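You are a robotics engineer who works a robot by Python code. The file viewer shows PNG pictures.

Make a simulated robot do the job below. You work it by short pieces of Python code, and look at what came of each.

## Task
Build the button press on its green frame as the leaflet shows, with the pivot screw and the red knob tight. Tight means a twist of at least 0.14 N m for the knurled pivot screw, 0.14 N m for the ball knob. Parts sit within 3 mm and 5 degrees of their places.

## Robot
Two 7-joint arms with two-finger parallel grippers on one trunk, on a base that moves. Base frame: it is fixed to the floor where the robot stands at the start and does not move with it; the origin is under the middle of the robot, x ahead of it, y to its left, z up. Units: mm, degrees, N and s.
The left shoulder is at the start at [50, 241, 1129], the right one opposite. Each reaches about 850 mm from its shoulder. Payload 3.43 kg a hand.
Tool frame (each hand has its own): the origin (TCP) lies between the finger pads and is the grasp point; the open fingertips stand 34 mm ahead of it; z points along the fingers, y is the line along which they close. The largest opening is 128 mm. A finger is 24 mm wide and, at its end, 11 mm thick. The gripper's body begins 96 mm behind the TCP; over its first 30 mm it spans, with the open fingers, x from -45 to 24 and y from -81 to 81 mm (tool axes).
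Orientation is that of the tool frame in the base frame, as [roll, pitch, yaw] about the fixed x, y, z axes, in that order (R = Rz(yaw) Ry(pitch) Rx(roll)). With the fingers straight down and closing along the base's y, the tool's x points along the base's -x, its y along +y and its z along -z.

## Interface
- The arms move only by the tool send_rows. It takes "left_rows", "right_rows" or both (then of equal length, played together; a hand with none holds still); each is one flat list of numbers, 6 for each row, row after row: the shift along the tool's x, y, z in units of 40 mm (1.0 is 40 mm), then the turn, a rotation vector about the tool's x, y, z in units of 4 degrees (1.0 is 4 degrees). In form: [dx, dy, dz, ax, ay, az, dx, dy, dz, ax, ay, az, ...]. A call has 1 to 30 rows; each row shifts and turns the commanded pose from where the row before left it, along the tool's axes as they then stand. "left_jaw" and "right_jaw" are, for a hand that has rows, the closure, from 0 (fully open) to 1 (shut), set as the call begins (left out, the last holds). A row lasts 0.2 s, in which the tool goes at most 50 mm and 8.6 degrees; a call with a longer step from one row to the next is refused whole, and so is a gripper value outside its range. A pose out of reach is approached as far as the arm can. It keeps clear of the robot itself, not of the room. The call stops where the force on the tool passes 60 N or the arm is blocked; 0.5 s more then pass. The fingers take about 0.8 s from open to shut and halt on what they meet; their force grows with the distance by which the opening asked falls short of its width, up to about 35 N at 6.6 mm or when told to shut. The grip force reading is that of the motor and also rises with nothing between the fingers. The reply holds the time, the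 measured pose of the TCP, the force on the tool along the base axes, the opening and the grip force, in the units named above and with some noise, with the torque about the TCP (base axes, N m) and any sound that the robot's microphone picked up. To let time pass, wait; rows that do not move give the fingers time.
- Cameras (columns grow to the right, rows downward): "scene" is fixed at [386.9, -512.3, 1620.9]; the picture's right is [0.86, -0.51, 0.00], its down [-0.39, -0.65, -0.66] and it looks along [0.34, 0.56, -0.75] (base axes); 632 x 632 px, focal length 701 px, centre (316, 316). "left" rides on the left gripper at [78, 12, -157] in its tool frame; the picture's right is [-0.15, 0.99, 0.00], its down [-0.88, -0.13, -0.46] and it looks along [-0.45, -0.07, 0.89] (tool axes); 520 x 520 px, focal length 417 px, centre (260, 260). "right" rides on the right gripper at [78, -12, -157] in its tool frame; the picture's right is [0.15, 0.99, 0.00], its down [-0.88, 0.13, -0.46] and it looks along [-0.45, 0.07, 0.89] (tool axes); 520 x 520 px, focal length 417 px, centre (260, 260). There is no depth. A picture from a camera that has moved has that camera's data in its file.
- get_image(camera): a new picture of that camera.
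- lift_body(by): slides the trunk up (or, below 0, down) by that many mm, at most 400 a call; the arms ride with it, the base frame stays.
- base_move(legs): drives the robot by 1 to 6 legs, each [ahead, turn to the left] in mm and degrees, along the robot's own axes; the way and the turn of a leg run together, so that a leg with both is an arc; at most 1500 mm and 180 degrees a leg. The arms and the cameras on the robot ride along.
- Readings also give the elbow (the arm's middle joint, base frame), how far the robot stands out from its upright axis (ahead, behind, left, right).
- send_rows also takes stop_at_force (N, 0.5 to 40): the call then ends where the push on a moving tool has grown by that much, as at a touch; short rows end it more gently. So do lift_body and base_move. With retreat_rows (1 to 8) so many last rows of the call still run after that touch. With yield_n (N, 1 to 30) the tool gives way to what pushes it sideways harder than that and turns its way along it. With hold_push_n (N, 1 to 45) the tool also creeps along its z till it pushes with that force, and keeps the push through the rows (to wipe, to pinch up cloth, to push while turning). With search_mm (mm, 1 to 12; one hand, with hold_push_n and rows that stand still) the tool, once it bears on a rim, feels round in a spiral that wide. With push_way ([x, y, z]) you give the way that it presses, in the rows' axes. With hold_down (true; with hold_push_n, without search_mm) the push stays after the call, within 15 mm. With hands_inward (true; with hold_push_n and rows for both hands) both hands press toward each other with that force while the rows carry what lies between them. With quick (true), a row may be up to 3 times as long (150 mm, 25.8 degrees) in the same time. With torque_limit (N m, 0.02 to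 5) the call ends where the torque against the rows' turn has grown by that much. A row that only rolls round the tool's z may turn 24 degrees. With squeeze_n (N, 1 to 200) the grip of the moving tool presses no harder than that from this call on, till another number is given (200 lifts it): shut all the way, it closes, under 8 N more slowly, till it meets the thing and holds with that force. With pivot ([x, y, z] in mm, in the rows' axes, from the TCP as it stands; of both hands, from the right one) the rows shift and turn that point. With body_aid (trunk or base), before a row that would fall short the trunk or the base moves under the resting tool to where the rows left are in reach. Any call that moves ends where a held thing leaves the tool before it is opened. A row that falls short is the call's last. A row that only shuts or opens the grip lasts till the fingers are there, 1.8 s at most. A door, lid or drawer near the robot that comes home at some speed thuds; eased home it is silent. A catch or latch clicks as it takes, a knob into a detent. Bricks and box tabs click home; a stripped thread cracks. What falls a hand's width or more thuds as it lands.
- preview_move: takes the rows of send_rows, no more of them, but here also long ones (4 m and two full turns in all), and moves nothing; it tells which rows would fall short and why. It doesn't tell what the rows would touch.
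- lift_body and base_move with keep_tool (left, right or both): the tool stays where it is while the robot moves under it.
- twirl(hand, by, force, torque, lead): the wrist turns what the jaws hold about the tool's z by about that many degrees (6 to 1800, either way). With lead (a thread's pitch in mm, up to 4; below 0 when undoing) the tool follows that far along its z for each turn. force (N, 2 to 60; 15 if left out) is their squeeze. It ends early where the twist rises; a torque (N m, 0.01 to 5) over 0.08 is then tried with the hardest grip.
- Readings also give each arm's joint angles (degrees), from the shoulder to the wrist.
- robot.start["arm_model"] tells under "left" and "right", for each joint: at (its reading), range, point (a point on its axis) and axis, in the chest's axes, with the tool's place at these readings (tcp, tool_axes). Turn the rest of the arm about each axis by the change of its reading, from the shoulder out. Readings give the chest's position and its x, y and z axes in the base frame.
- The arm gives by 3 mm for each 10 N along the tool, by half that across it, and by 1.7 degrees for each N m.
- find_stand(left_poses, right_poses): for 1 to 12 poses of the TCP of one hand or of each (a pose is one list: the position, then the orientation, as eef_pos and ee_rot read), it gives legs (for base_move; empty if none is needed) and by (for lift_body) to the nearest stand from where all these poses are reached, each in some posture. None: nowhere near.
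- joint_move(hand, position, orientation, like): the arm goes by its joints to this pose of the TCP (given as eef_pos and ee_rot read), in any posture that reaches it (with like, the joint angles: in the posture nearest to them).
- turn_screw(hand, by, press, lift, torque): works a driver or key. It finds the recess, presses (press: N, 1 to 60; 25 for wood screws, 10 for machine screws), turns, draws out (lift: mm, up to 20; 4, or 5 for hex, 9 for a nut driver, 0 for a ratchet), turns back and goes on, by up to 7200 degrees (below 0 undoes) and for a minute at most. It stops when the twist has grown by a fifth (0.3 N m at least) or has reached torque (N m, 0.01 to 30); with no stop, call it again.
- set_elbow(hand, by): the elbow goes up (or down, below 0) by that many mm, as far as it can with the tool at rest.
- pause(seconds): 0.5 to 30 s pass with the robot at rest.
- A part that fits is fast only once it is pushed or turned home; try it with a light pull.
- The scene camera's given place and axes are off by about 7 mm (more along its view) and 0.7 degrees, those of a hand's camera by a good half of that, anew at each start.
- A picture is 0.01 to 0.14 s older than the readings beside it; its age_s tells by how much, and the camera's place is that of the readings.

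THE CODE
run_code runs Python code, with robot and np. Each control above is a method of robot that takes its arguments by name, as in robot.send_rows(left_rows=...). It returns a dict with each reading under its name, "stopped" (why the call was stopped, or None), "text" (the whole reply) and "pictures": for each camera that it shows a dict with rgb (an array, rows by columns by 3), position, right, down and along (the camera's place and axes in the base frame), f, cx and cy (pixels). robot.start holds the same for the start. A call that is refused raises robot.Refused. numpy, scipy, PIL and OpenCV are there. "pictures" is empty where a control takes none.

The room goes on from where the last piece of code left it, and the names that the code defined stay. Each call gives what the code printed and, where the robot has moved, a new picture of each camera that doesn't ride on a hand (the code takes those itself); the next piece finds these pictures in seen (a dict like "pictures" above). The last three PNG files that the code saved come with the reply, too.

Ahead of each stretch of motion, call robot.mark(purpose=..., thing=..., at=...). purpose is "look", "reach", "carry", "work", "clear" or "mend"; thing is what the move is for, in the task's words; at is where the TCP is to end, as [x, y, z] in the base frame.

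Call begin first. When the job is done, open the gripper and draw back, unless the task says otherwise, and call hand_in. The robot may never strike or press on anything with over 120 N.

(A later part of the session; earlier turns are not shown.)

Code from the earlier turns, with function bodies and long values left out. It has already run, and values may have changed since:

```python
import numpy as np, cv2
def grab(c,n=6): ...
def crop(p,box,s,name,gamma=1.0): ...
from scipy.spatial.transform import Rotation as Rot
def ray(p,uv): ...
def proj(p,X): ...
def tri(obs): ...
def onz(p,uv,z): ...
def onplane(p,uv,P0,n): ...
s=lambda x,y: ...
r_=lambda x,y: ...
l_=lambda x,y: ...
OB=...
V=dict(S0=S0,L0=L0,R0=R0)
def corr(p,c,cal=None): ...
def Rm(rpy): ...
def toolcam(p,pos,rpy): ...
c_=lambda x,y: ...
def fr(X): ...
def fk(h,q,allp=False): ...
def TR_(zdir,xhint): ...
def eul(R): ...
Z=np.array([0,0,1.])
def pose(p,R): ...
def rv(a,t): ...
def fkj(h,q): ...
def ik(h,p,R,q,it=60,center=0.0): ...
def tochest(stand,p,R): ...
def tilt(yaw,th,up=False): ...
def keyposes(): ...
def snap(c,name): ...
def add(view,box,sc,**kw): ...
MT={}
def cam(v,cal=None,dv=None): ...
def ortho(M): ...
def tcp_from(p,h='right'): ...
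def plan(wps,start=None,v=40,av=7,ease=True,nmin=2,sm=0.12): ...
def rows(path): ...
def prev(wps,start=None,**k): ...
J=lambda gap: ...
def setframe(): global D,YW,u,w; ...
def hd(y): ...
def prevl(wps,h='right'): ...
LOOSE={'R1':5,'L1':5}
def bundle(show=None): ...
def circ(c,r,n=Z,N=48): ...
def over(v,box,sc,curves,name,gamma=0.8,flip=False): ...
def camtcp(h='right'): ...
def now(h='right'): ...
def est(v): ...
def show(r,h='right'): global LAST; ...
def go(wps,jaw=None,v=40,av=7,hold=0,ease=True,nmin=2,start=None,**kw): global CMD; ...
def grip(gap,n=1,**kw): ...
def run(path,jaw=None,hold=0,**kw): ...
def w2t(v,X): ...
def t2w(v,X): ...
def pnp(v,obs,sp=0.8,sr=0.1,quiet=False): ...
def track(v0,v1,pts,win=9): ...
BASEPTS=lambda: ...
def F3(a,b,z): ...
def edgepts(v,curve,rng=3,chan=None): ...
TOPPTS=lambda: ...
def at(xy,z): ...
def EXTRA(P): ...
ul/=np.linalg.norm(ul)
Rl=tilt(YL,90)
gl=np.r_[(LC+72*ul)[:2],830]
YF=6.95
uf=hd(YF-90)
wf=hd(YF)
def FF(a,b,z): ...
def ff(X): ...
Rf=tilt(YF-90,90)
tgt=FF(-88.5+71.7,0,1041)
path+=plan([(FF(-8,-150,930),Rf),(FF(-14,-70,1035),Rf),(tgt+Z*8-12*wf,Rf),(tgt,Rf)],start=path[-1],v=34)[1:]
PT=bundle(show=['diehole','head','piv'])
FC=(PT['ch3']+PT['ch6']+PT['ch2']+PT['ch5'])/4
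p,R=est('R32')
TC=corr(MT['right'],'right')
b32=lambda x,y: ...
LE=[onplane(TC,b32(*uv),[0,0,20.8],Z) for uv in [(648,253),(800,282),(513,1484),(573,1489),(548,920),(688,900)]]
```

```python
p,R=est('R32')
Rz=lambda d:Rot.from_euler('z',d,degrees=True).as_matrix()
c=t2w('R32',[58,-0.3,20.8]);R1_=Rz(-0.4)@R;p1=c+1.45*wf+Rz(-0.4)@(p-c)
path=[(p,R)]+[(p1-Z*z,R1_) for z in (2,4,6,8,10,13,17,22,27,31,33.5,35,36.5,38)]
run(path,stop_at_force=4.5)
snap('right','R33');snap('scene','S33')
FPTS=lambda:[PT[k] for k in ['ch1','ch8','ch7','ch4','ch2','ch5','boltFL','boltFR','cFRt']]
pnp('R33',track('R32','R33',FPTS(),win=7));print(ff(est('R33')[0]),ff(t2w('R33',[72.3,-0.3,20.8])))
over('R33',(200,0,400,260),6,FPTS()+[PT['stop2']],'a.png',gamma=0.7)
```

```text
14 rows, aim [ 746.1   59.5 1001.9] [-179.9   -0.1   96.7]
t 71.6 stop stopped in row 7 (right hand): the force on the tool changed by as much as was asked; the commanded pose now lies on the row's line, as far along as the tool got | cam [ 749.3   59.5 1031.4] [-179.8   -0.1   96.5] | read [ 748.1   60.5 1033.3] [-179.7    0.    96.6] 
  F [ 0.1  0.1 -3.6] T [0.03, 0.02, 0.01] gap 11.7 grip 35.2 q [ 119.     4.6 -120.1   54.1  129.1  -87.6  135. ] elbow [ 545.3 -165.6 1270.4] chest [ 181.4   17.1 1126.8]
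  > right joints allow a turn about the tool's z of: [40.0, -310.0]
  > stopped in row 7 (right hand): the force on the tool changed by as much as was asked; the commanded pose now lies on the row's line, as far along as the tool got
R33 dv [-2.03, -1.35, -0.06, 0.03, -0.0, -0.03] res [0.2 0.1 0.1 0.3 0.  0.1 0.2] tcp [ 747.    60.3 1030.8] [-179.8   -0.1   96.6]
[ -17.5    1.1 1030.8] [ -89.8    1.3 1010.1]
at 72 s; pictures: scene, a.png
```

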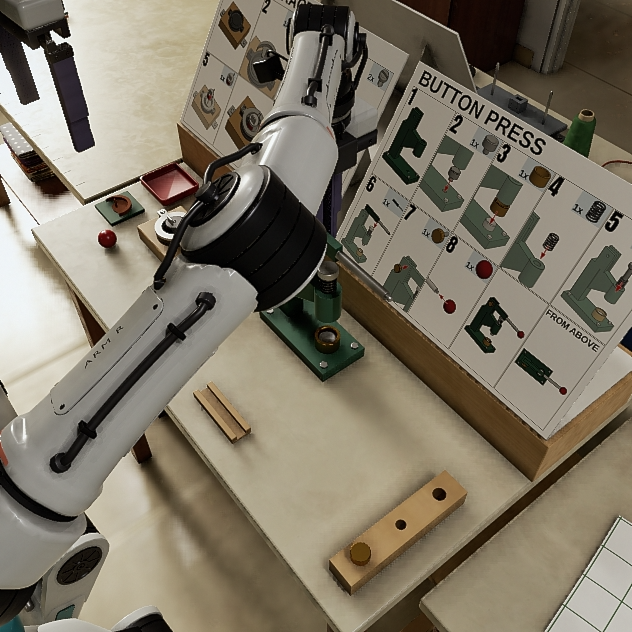

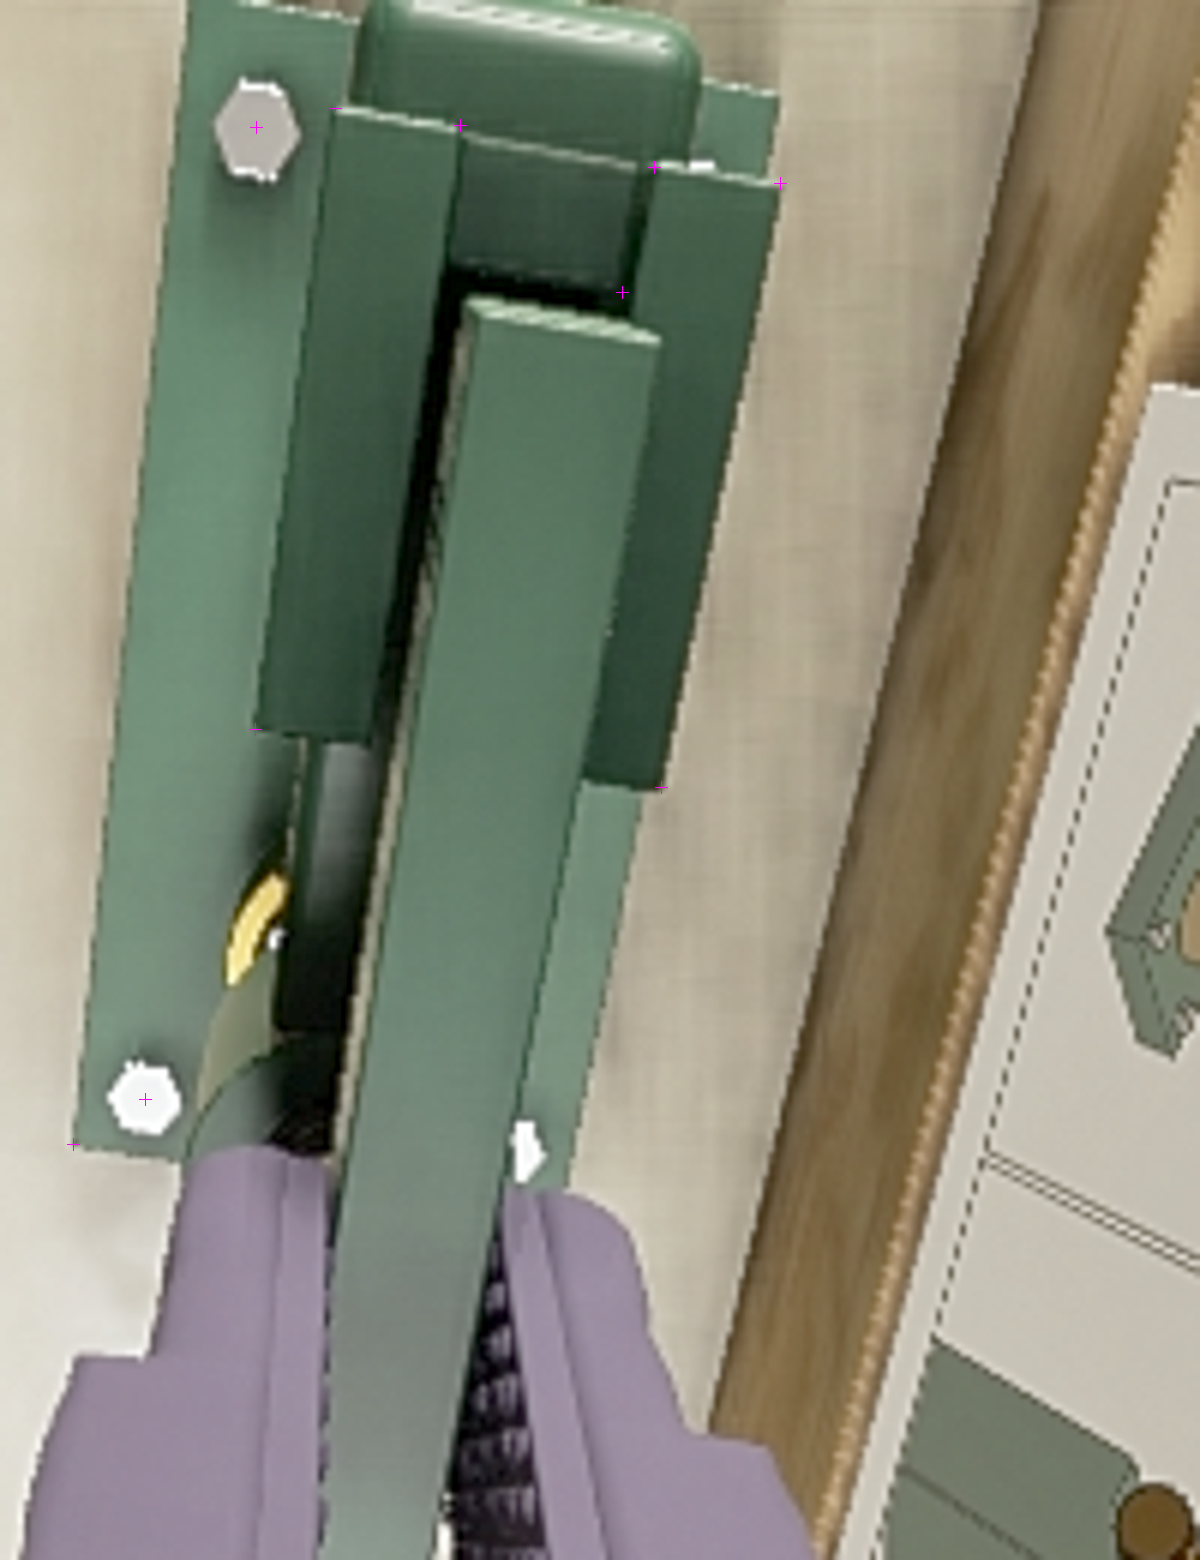

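```python
p,R=est('R33')
p1=p-1.2*wf+0.3*uf
path=[(p,R),(p1+Z*0.8,R),(p1+Z*0.3,R)]+[(p1-Z*z,R) for z in (1.5,3.5,6,10,15,19,22,24.5,26.5,28,29.5)]
run(path,stop_at_force=4.5)
snap('right','R34');snap('scene','S34')
pnp('R34',track('R33','R34',FPTS(),win=7));print(ff(est('R34')[0]),ff(t2w('R34',[72.3,-0.3,20.8])))
over('R34',(200,0,400,260),6,FPTS()+[PT['stop2']],'a.png',gamma=0.7)
```

```text
13 rows, aim [ 745.8   59.8 1001.3] [-179.8   -0.1   96.6]
t 75.0 stop stopped in row 13 (right hand): the force on the tool changed by as much as was asked; the commanded pose now lies on the row's line, as far along as the tool got | cam [ 747.1   58.1 1003.8] [-179.8    0.    96.5] | read [ 746.6   59.8 1004.1] [-179.7    0.1   96.7] 
  F [-0.3  0.3 -2.7] T [0.01, -0.03, 0.02] gap 11.7 grip 35.2 q [ 117.     5.7 -120.3   57.3  127.3  -84.4  136.6] elbow [ 551.9 -171.3 1255.5] chest [ 181.5   17.1 1126.9]
  > right joints allow a turn about the tool's z of: [40.0, -310.0]
  > stopped in row 13 (right hand): the force on the tool changed by as much as was asked; the commanded pose now lies on the row's line, as far along as the tool got
R34 dv [-0.32, -1.28, -0.37, 0.08, -0.04, -0.02] res [2.4 0.3 0.1 0.1 0.3 0.1 0.2] tcp [ 746.3   59.5 1003.5] [-179.8   -0.    96.5]
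[ -16.7    0.4 1003.5] [-89.    0.5 982.7]
at 75 s; pictures: scene, a.png
```

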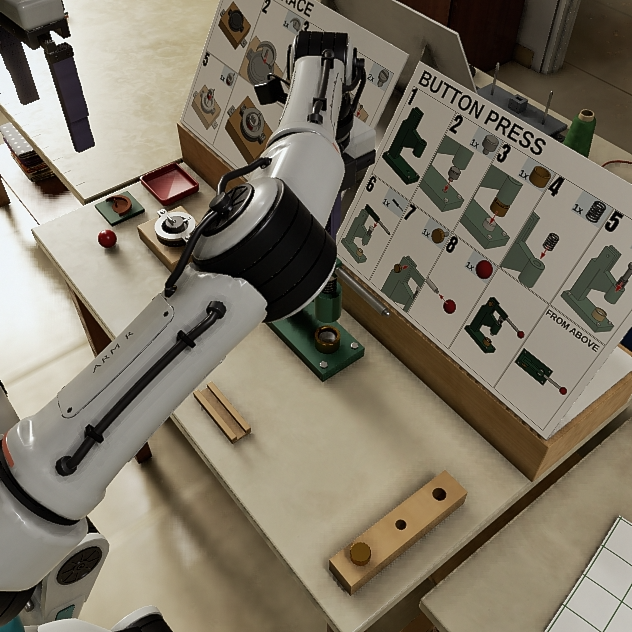

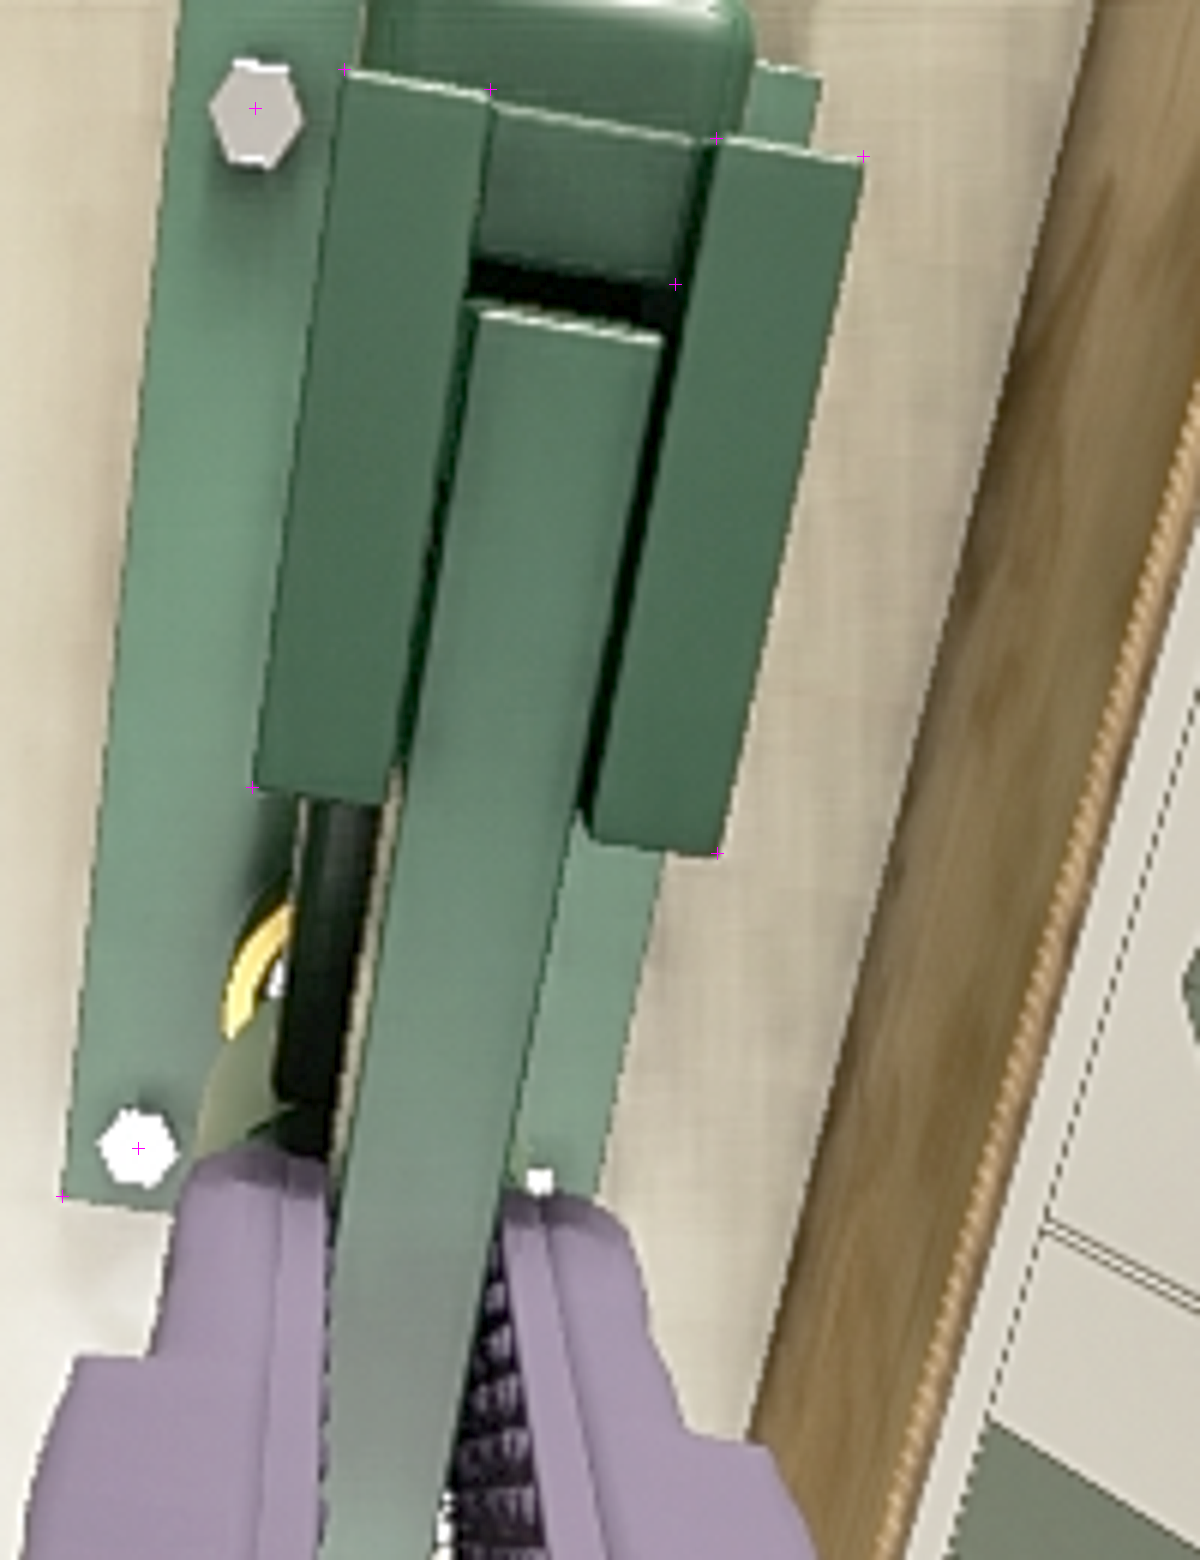

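```python
for v in ['R32','R33']:
    pass
for uv in [(225,852),(200,1055)]:
    print('hole edge in tool',onplane(TC,(255+uv[0]/12,10+uv[1]/12),[0,0,32],Z))
print('end',onplane(TC,(255+480/12,10+520/12),[0,0,20.8],Z))
# the hole as seen in the first scene picture
nl=np.array([-ul[1],ul[0],0])
for v,uv in (('S0',(185+170/10,365+266/10)),('R0',(180+882/6,220+217/6))):
    X=onplane(cam(v),uv,PT['lev1'],nl);print(v,(X-PT['lev1'])@ul,X[2]-PT['lev1'][2])
b34=lambda x,y:np.array([200+x/6,y/6])
print('stop',ff(onz(cam('R34'),b34(570,268),981)),'lever end',ff(onz(cam('R34'),b34(570,322),983.5)))
crop(V['R32'],(255,35,300,115),16,'a.png',0.8);crop(V['R5'],(420,0,520,100),8,'b.png',0.8)
```

```text
hole edge in tool [60.9 -6.1 32. ]
hole edge in tool [54.4 -5.9 32. ]
end [72.3 -0.3 20.8]
S0 13.26821305441359 -13.568639927023014
R0 13.748482843367634 -12.84954027941933
stop [-91.9   0.2 981. ] lever end [-88.9   0.5 983.5]
at 75 s; pictures: a.png, b.png
```

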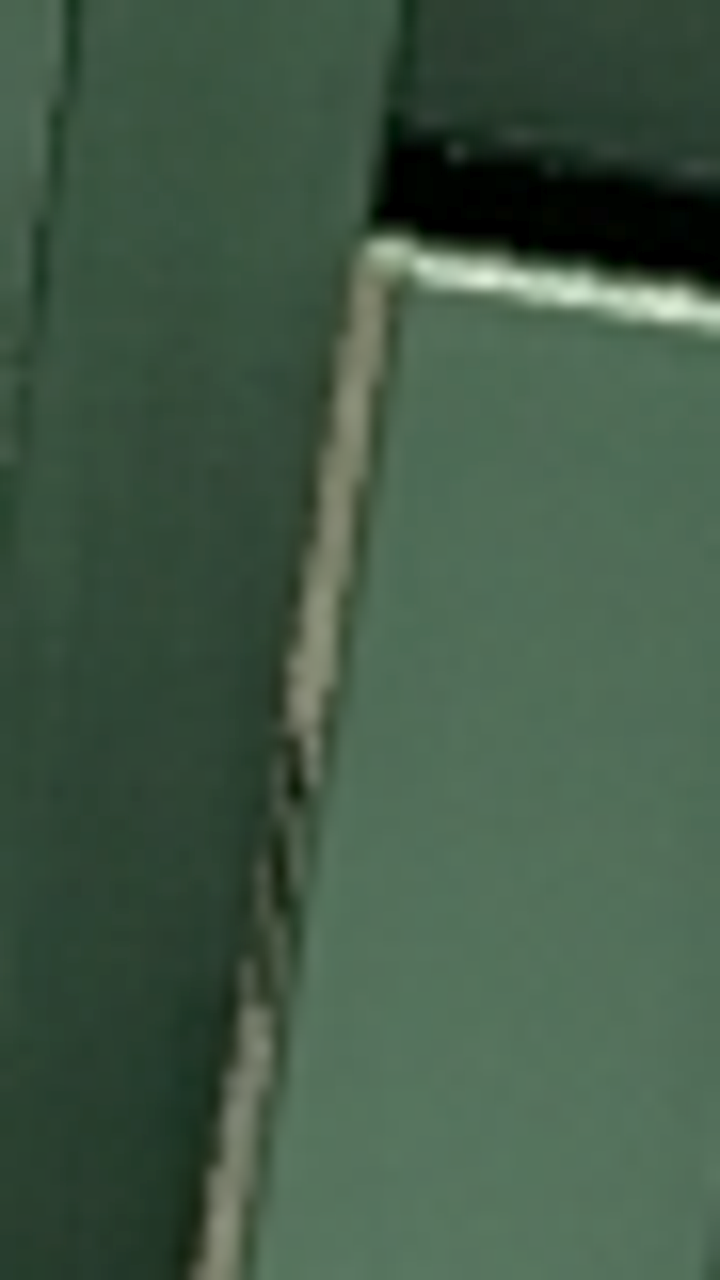

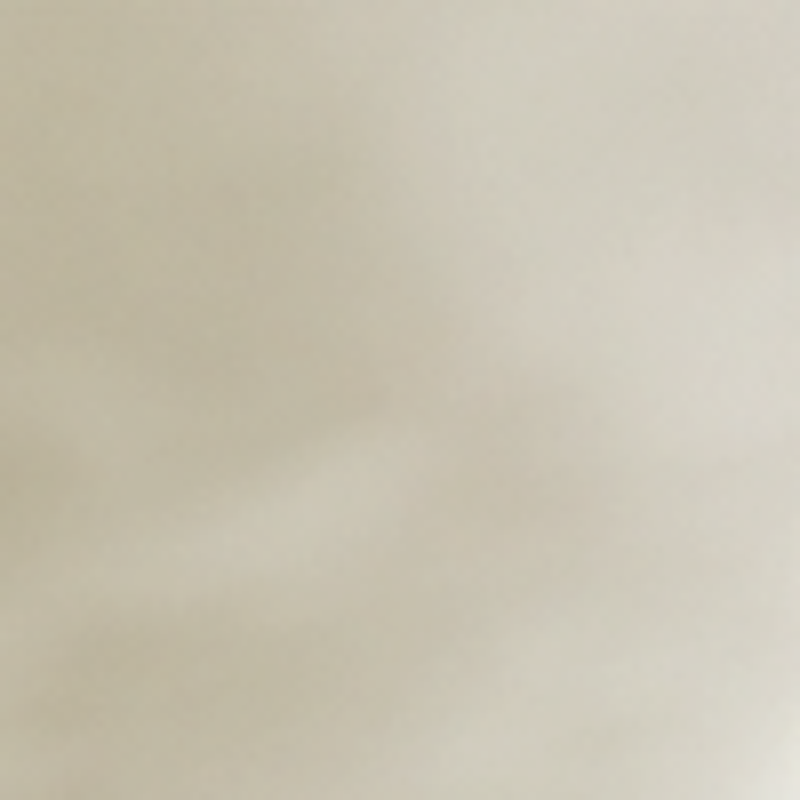

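```python
p,R=est('R34')
path=[(p,R)]+[(p-uf*d-wf*0.3*d/2.4,R) for d in (0.8,1.6,2.4)]
run(path,stop_at_force=4,hold=1)
snap('right','R35')
pnp('R35',track('R34','R35',FPTS(),win=7));print(ff(est('R35')[0]),ff(t2w('R35',[57.65,-0.3,32])))
over('R35',(200,0,400,260),6,FPTS()+[PT['stop2']],'a.png',gamma=0.7)
```

```text
4 rows, aim [ 745.7   61.8 1003.5] [-179.8   -0.    96.5]
t 76.0 stop None | cam [ 745.7   61.4 1005.5] [-179.8    0.1   96.5] | read [ 745.5   62.5 1006.4] [-179.7    0.1   96.6] 
  F [ 0.9  0.2 -2.4] T [0.01, 0.02, 0.0] gap 11.7 grip 35.0 q [ 117.     5.4 -120.1   57.1  127.3  -84.5  136.8] elbow [ 555.  -169.2 1260.9] chest [ 181.6   17.1 1126.9]
  > right joints allow a turn about the tool's z of: [40.0, -310.0]
R35 dv [0.01, -0.87, 1.65, 0.12, 0.03, 0.03] res [0.2 0.2 0.3 0.2 0.1 0.1 0.1 0.2 0.1] tcp [ 745.7   61.8 1003.5] [-179.8   -0.1   96.5]
[ -19.1    0.1 1003.5] [-76.8   0.2 971.6]
at 76 s; pictures: scene, a.png
```

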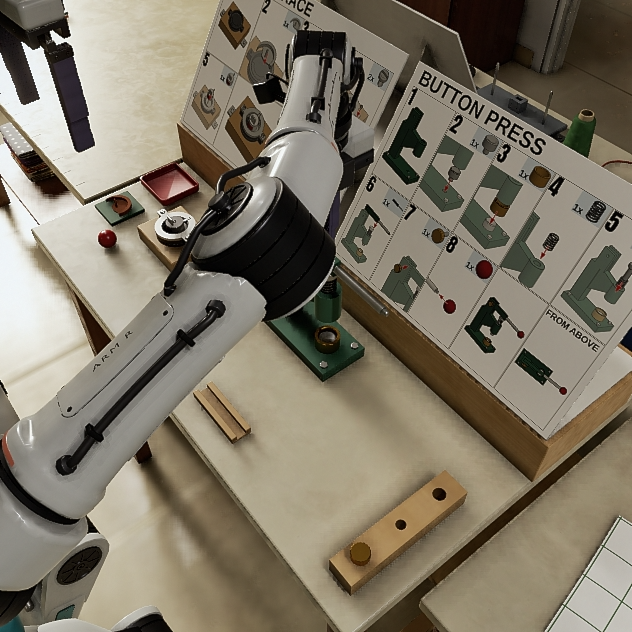

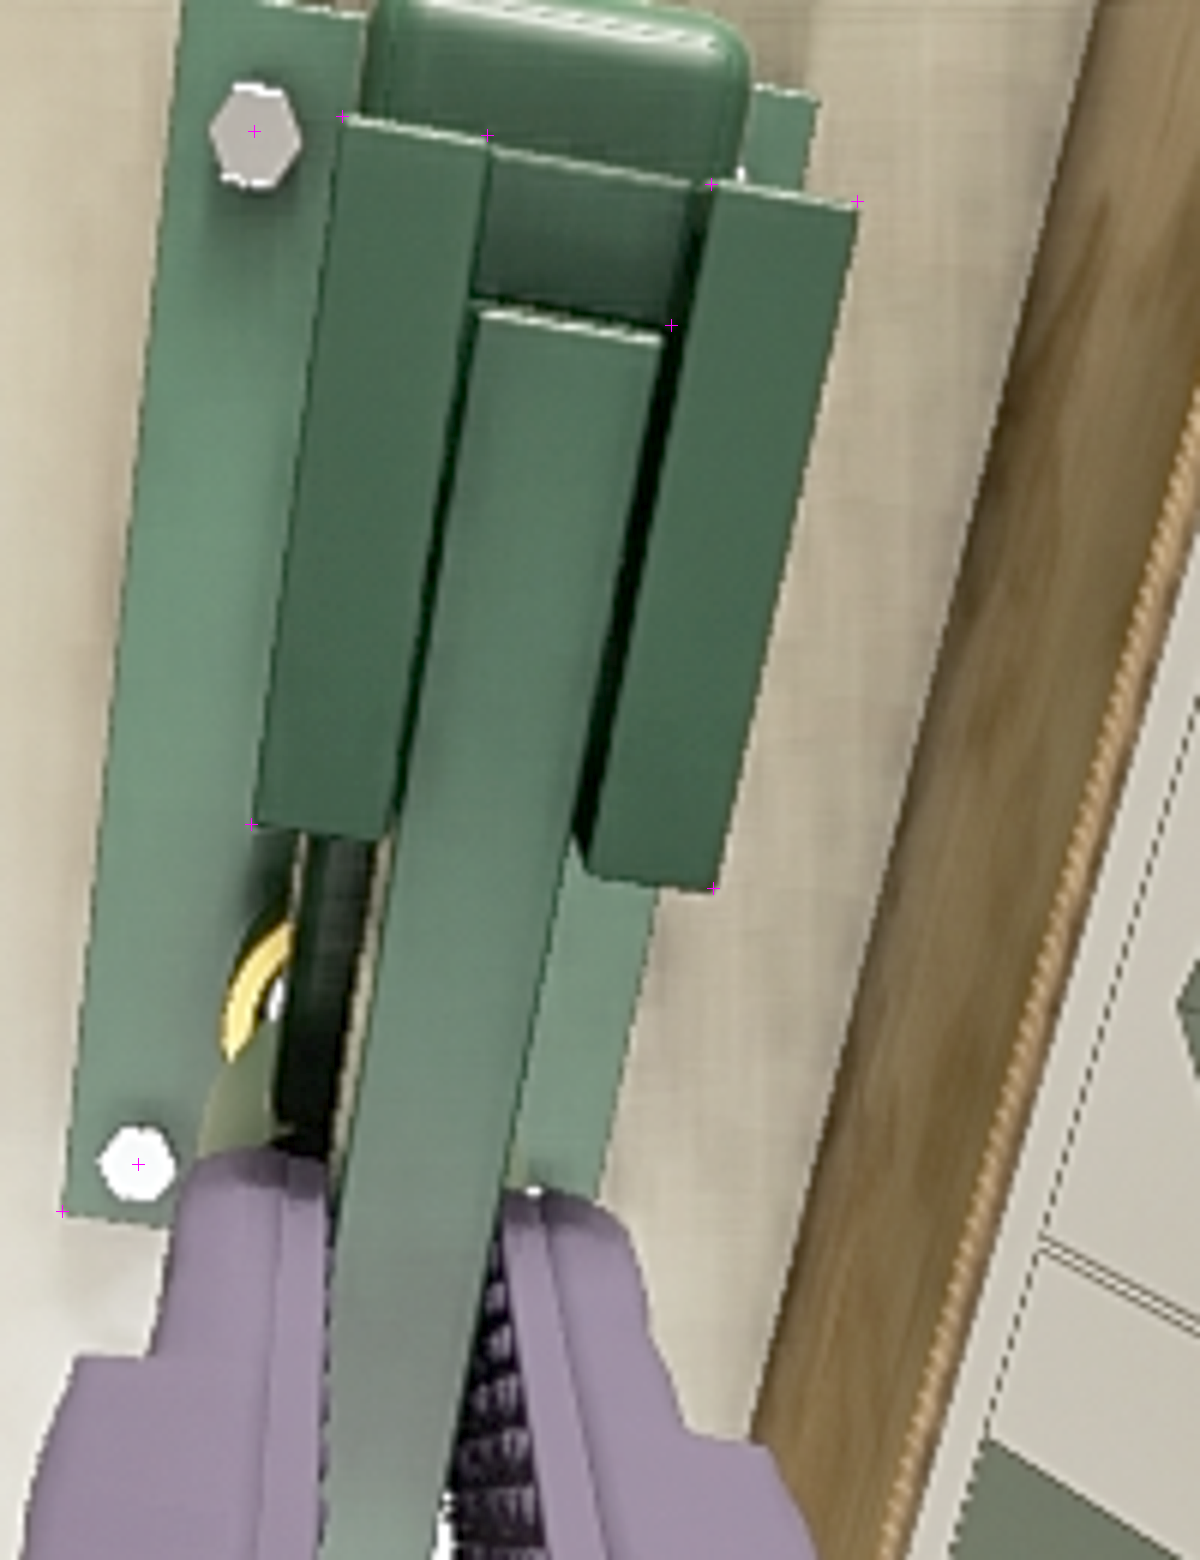

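```python
robot.mark(purpose='clear',thing='lever',at=(est('R35')[0]+Z*30).tolist())
r=robot.send_rows(right_rows=[0.]*18,right_jaw=J(40));show(r)
snap('right','R36');snap('scene','S36')
pnp('R36',track('R35','R36',FPTS(),win=7));print(ff(est('R36')[0]))
over('R36',(200,0,400,380),4,FPTS()+[PT['stop2']],'a.png',gamma=0.7)
crop(V['S36'],(300,220,420,360),10,'b.png',0.7)
```

```text
t 77.2 stop None | cam [ 745.7   61.4 1005.5] [-179.8    0.1   96.5] | read [ 745.5   62.5 1006.4] [-179.7    0.1   96.6] 
  F [0.3 0.3 0.3] T [-0.01, 0.01, 0.0] gap 39.8 grip 0.1 q [ 116.9    5.4 -120.1   57.   127.3  -84.5  136.7] elbow [ 554.4 -167.9 1257.8] chest [ 181.4   17.1 1126.9]
  > right joints allow a turn about the tool's z of: [40.0, -310.0]
R36 dv [0.22, -1.14, 1.83, 0.08, -0.0, 0.03] res [0.  0.  0.1 0.1 0.2 0.2 0.1] tcp [ 745.8   61.8 1003.3] [-179.8   -0.    96.5]
[ -19.2    0.1 1003.3]
at 77 s; pictures: scene, a.png, b.png
```

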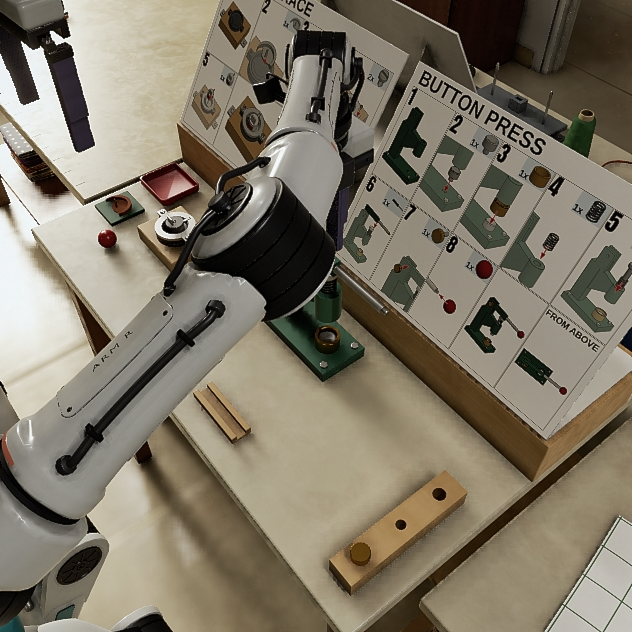

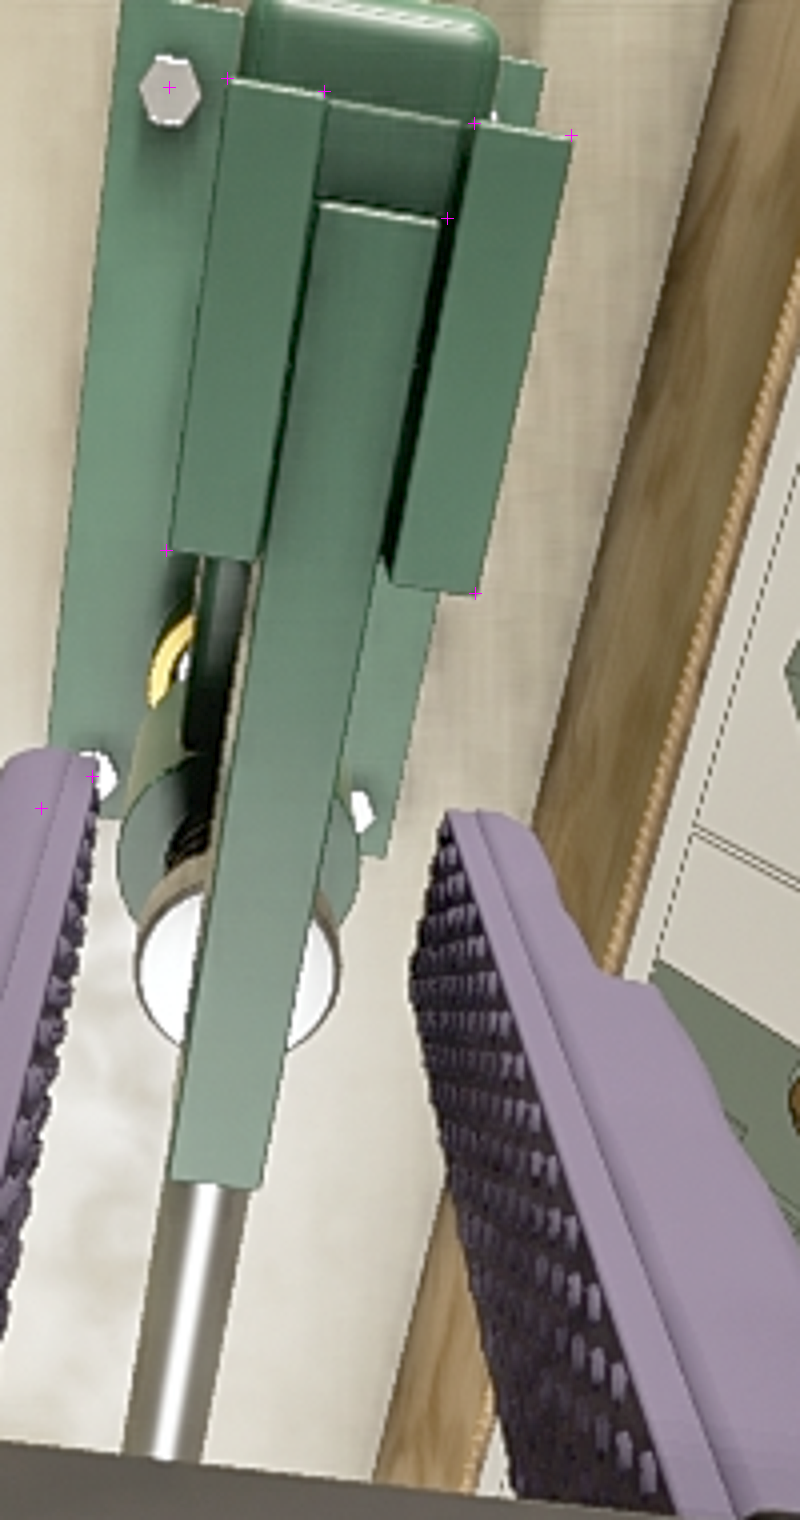

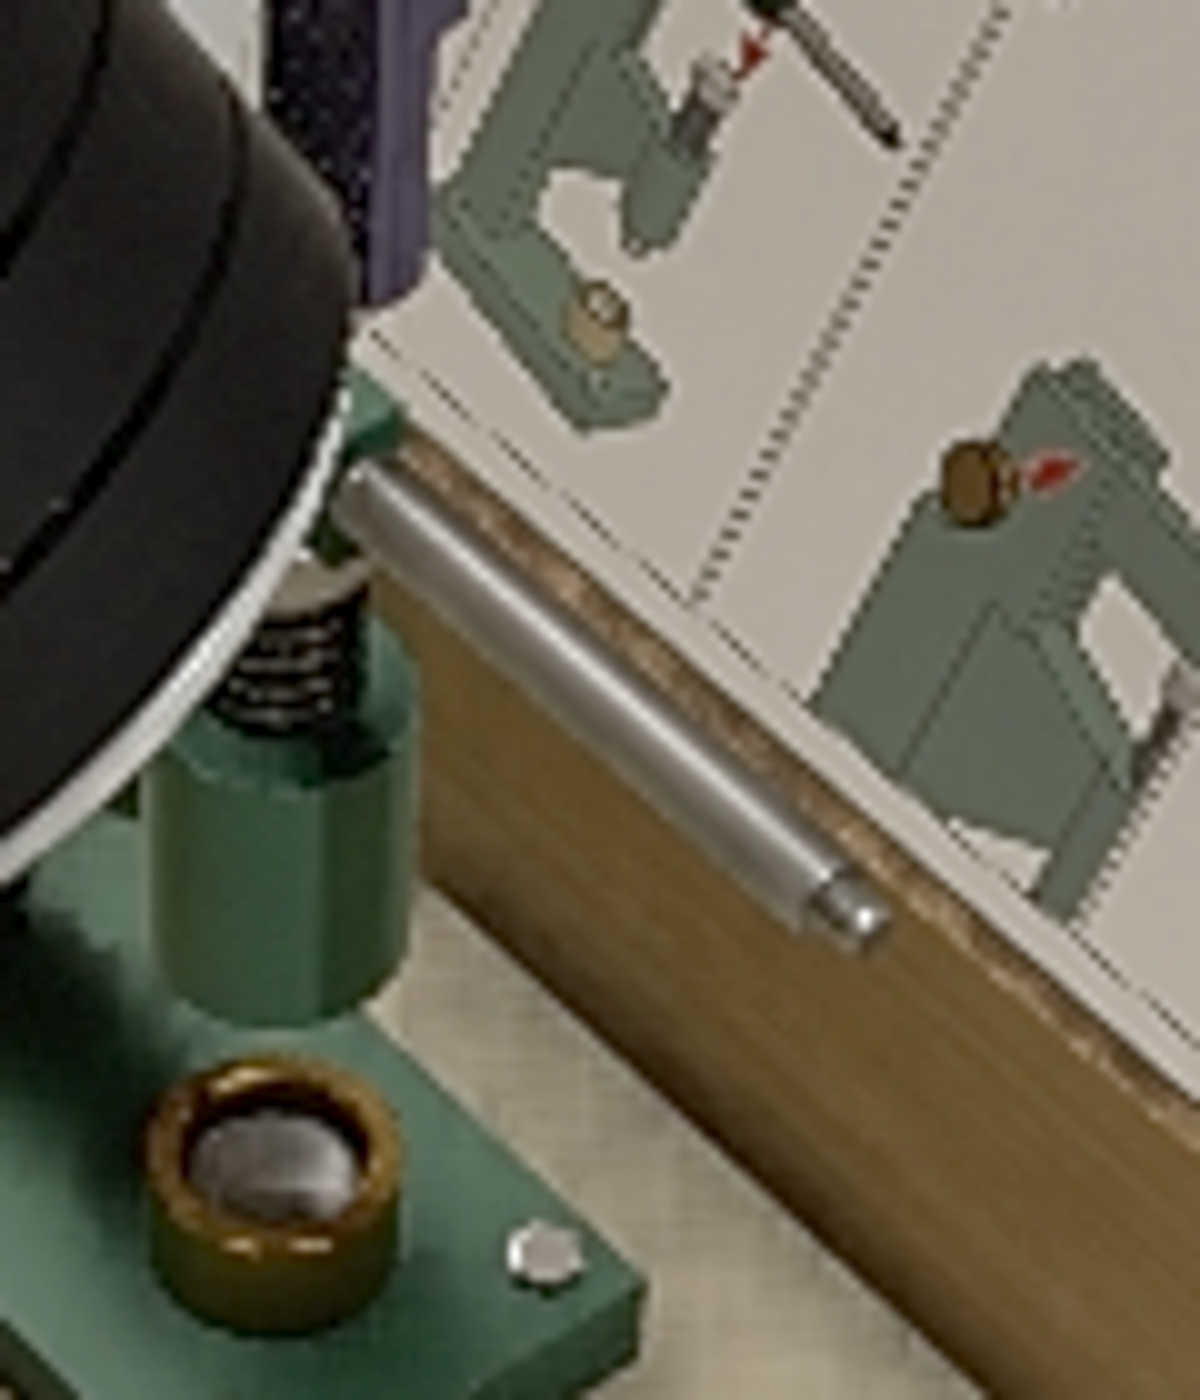

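```python
p,R=est('R36')
SC=PT['screw'];Rv=tilt(YF,90);Rh=tilt(YF,0);PV=PT['piv'].copy()
gsr=np.r_[SC[:2],816+34]
wps=[(p+Z*32,R),(p+Z*42-45*wf+25*uf,tilt(YF-78,90)),(gsr+Z*80-25*uf,tilt(YF-8,90)),(gsr+Z*35,Rv)]
prevl(wps+[(gsr,Rv),(gsr+Z*50,Rv),(FF(90,-110,940),tilt(YF,62)),(FF(-30,-105,968),tilt(YF,20)),(PV-75*wf,Rh),(PV-35*wf,Rh)])
robot.mark(purpose='reach',thing='knurled pivot screw',at=gsr.tolist())
path=plan(wps[:1],v=14,ease=False,start=(p,R));path+=plan(wps[1:],start=path[-1],v=36,av=7.5)[1:]
run(path,jaw=J(44),hold=2)
snap('right','R37');snap('scene','S37')
over('R37',(60,0,460,380),3.5,[circ(SC,12.5)]+[PT[k] for k in ['rackA','rackB','rackC','rackhole','ramhole']],'a.png')
crop(V['S37'],(255,190,405,350),9,'b.png',0.7)
```

```text
every row is in reach
18 rows, aim [ 607.2 -254.4  885. ] [ 180.     0.  -173.1]
t 81.0 stop None | cam [ 608.  -254.4  886.6] [-180.     0.1 -173. ] | read [ 606.7 -254.7  887.2] [ 179.9    0.1 -172.9] 
  F [-0.4  0.3  0.2] T [-0.01, 0.0, 0.04] gap 43.8 grip 0.0 q [ 120.3   75.4 -124.9  121.4   93.4  -81.5   47.3] elbow [ 416.2 -483.9 1164.7] chest [ 181.4   17.3 1127.3]
  > right joints allow a turn about the tool's z of: [120.0, -220.0]
at 81 s; pictures: scene, a.png, b.png
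```

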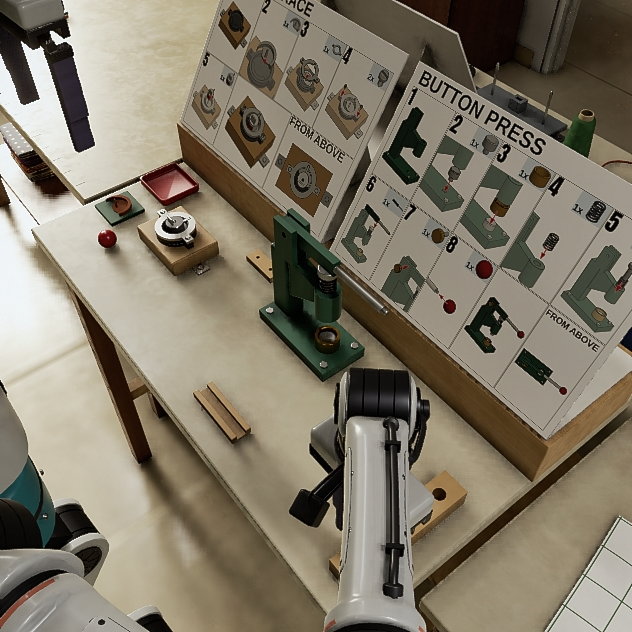

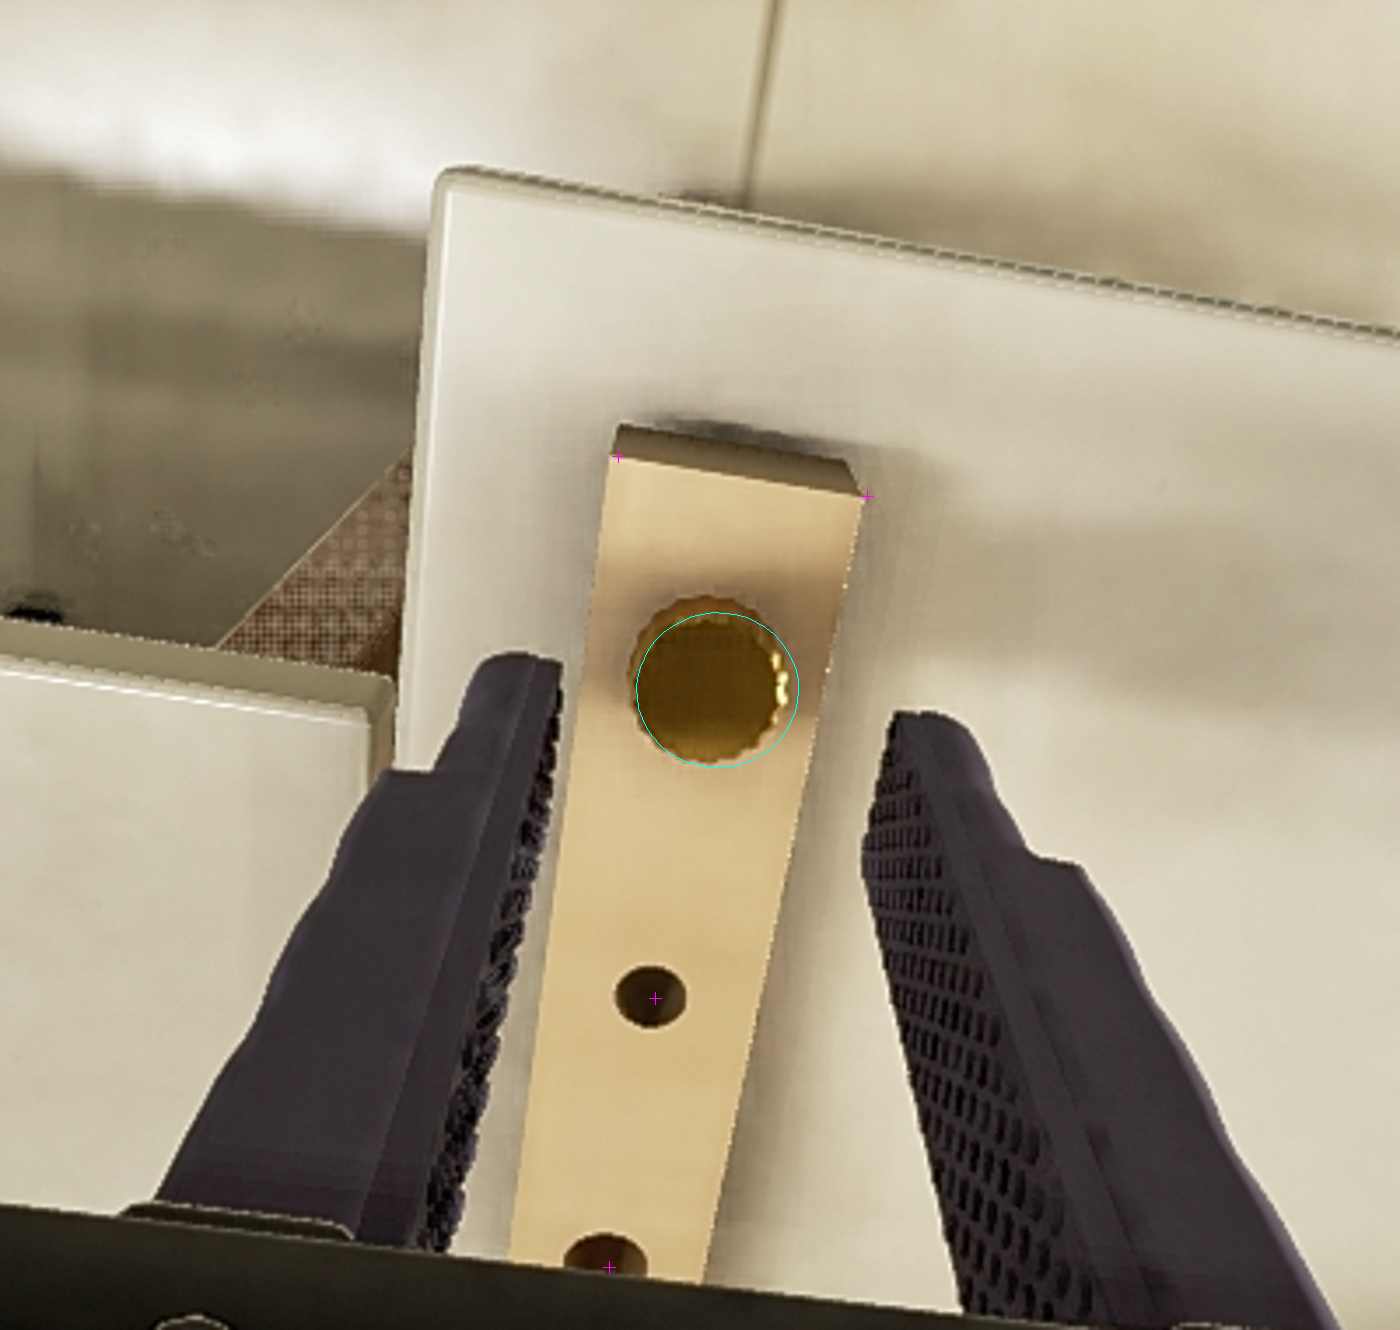

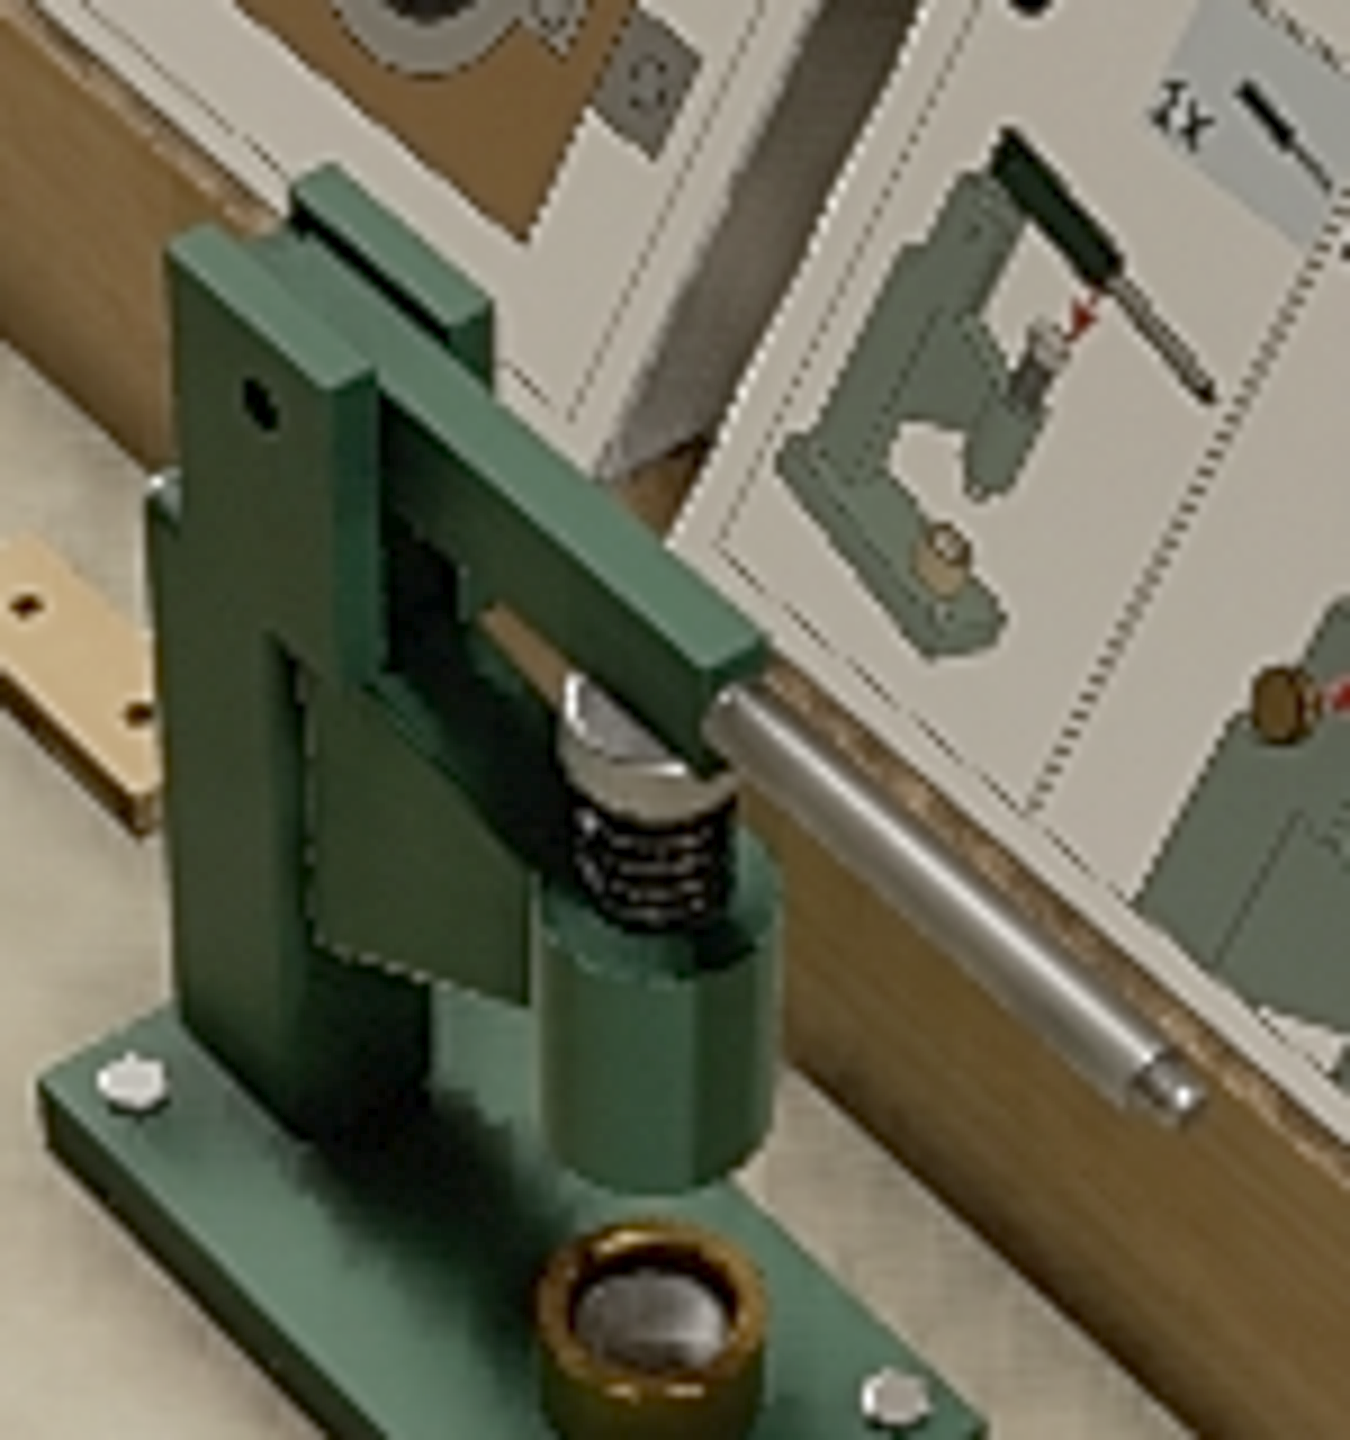

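```python
add('R37',(60,0),3.5,rackA=(863,497),rackB=(610,454),rackAb=(847,460),rackhole=(650,997),screw=(711,689));LOOSE['R37']=4
PT=bundle(show=['screw','rackA','piv']);setframe()
SC=PT['screw'];p,R=est('R37');print(p)
gsr=np.r_[SC[:2],SC[2]-9+34]
go([(gsr,Rv)],v=12,start=(p,R),hold=1)
snap('right','R38');pnp('R38',track('R37','R38',[PT[k] for k in ['rackA','rackB','rackhole']])+track('R37','R38',[SC],win=26))
print(w2t('R38',SC))
over('R38',(200,130,340,290),9,[circ(SC,12.4),circ(t2w('R38',[0,-0.3,25]),12.4)[::2]],'a.png')
```

```text
scene [0.44, 0.19, 10.5, 0.13, 0.51, 0.35]
left [-0.76, -1.88, 0.03, -0.03, -0.34, -0.01]
right [-2.61, 2.12, 4.87, -0.28, 0.19, -0.21]
sd right [0.28, 0.49, 0.61, 0.06, 0.06, 0.06] tip [-0.3  0.5 -1.2] cost 146.5 743 known [array([ 1.2, -0.2]), array([-0.3, -1.3])]
R27 [0.97, 0.25, -0.42, -0.06, 0.02, 0.07]
R29 [0.5, 0.39, -0.42, -0.03, 0.06, -0.04]
R32 [0.05, -1.04, 0.13, 0.09, 0.04, -0.07]
R37 [0.63, 0.17, -0.09, -0.01, 0.06, -0.01]
screw [ 607.1 -254.6  825.1] sd [0.4 0.4 0.6] e [0.5 1.2 0.5 0.3 0.2 0.1 0.3]
piv [723.1 116.8 972.4] sd [0.4 0.4 0.7] e [0.1 0.1 0.1 0.1 0.1]
rackA [ 575.3 -239.1  810.2] sd [0.4 0.5 0.6] e [0.9 0.2 0.4 0.2 0.1 0.5]
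[ 607.9 -253.6  886.8]
aim [ 607.1 -254.6  850.1] [ 180.     0.  -173.1]
t 82.1 stop None | cam [ 607.2 -254.4  850.4] [ 180.     0.1 -173. ] | read [ 607.2 -254.8  850.4] [ 179.9    0.2 -172.9] 
  F [-0.1 -0.1  0.7] T [0.0, -0.02, -0.03] gap 43.8 grip 0.0 q [ 113.7   75.2 -124.3  120.9   89.2  -77.2   47.8] elbow [ 419.7 -483.4 1153.5] chest [ 181.5   17.8 1125.2]
  > right joints allow a turn about the tool's z of: [120.0, -220.0]
R38 dv [-0.1, 0.67, -0.42, -0.02, 0.01, 0.0] res [0.2 0.2 0.1 1. ] tcp [ 607.7 -254.4  851.1] [ 180.     0.1 -173. ]
[ 0.7 -0.2 26. ]
at 82 s; pictures: scene, a.png
```

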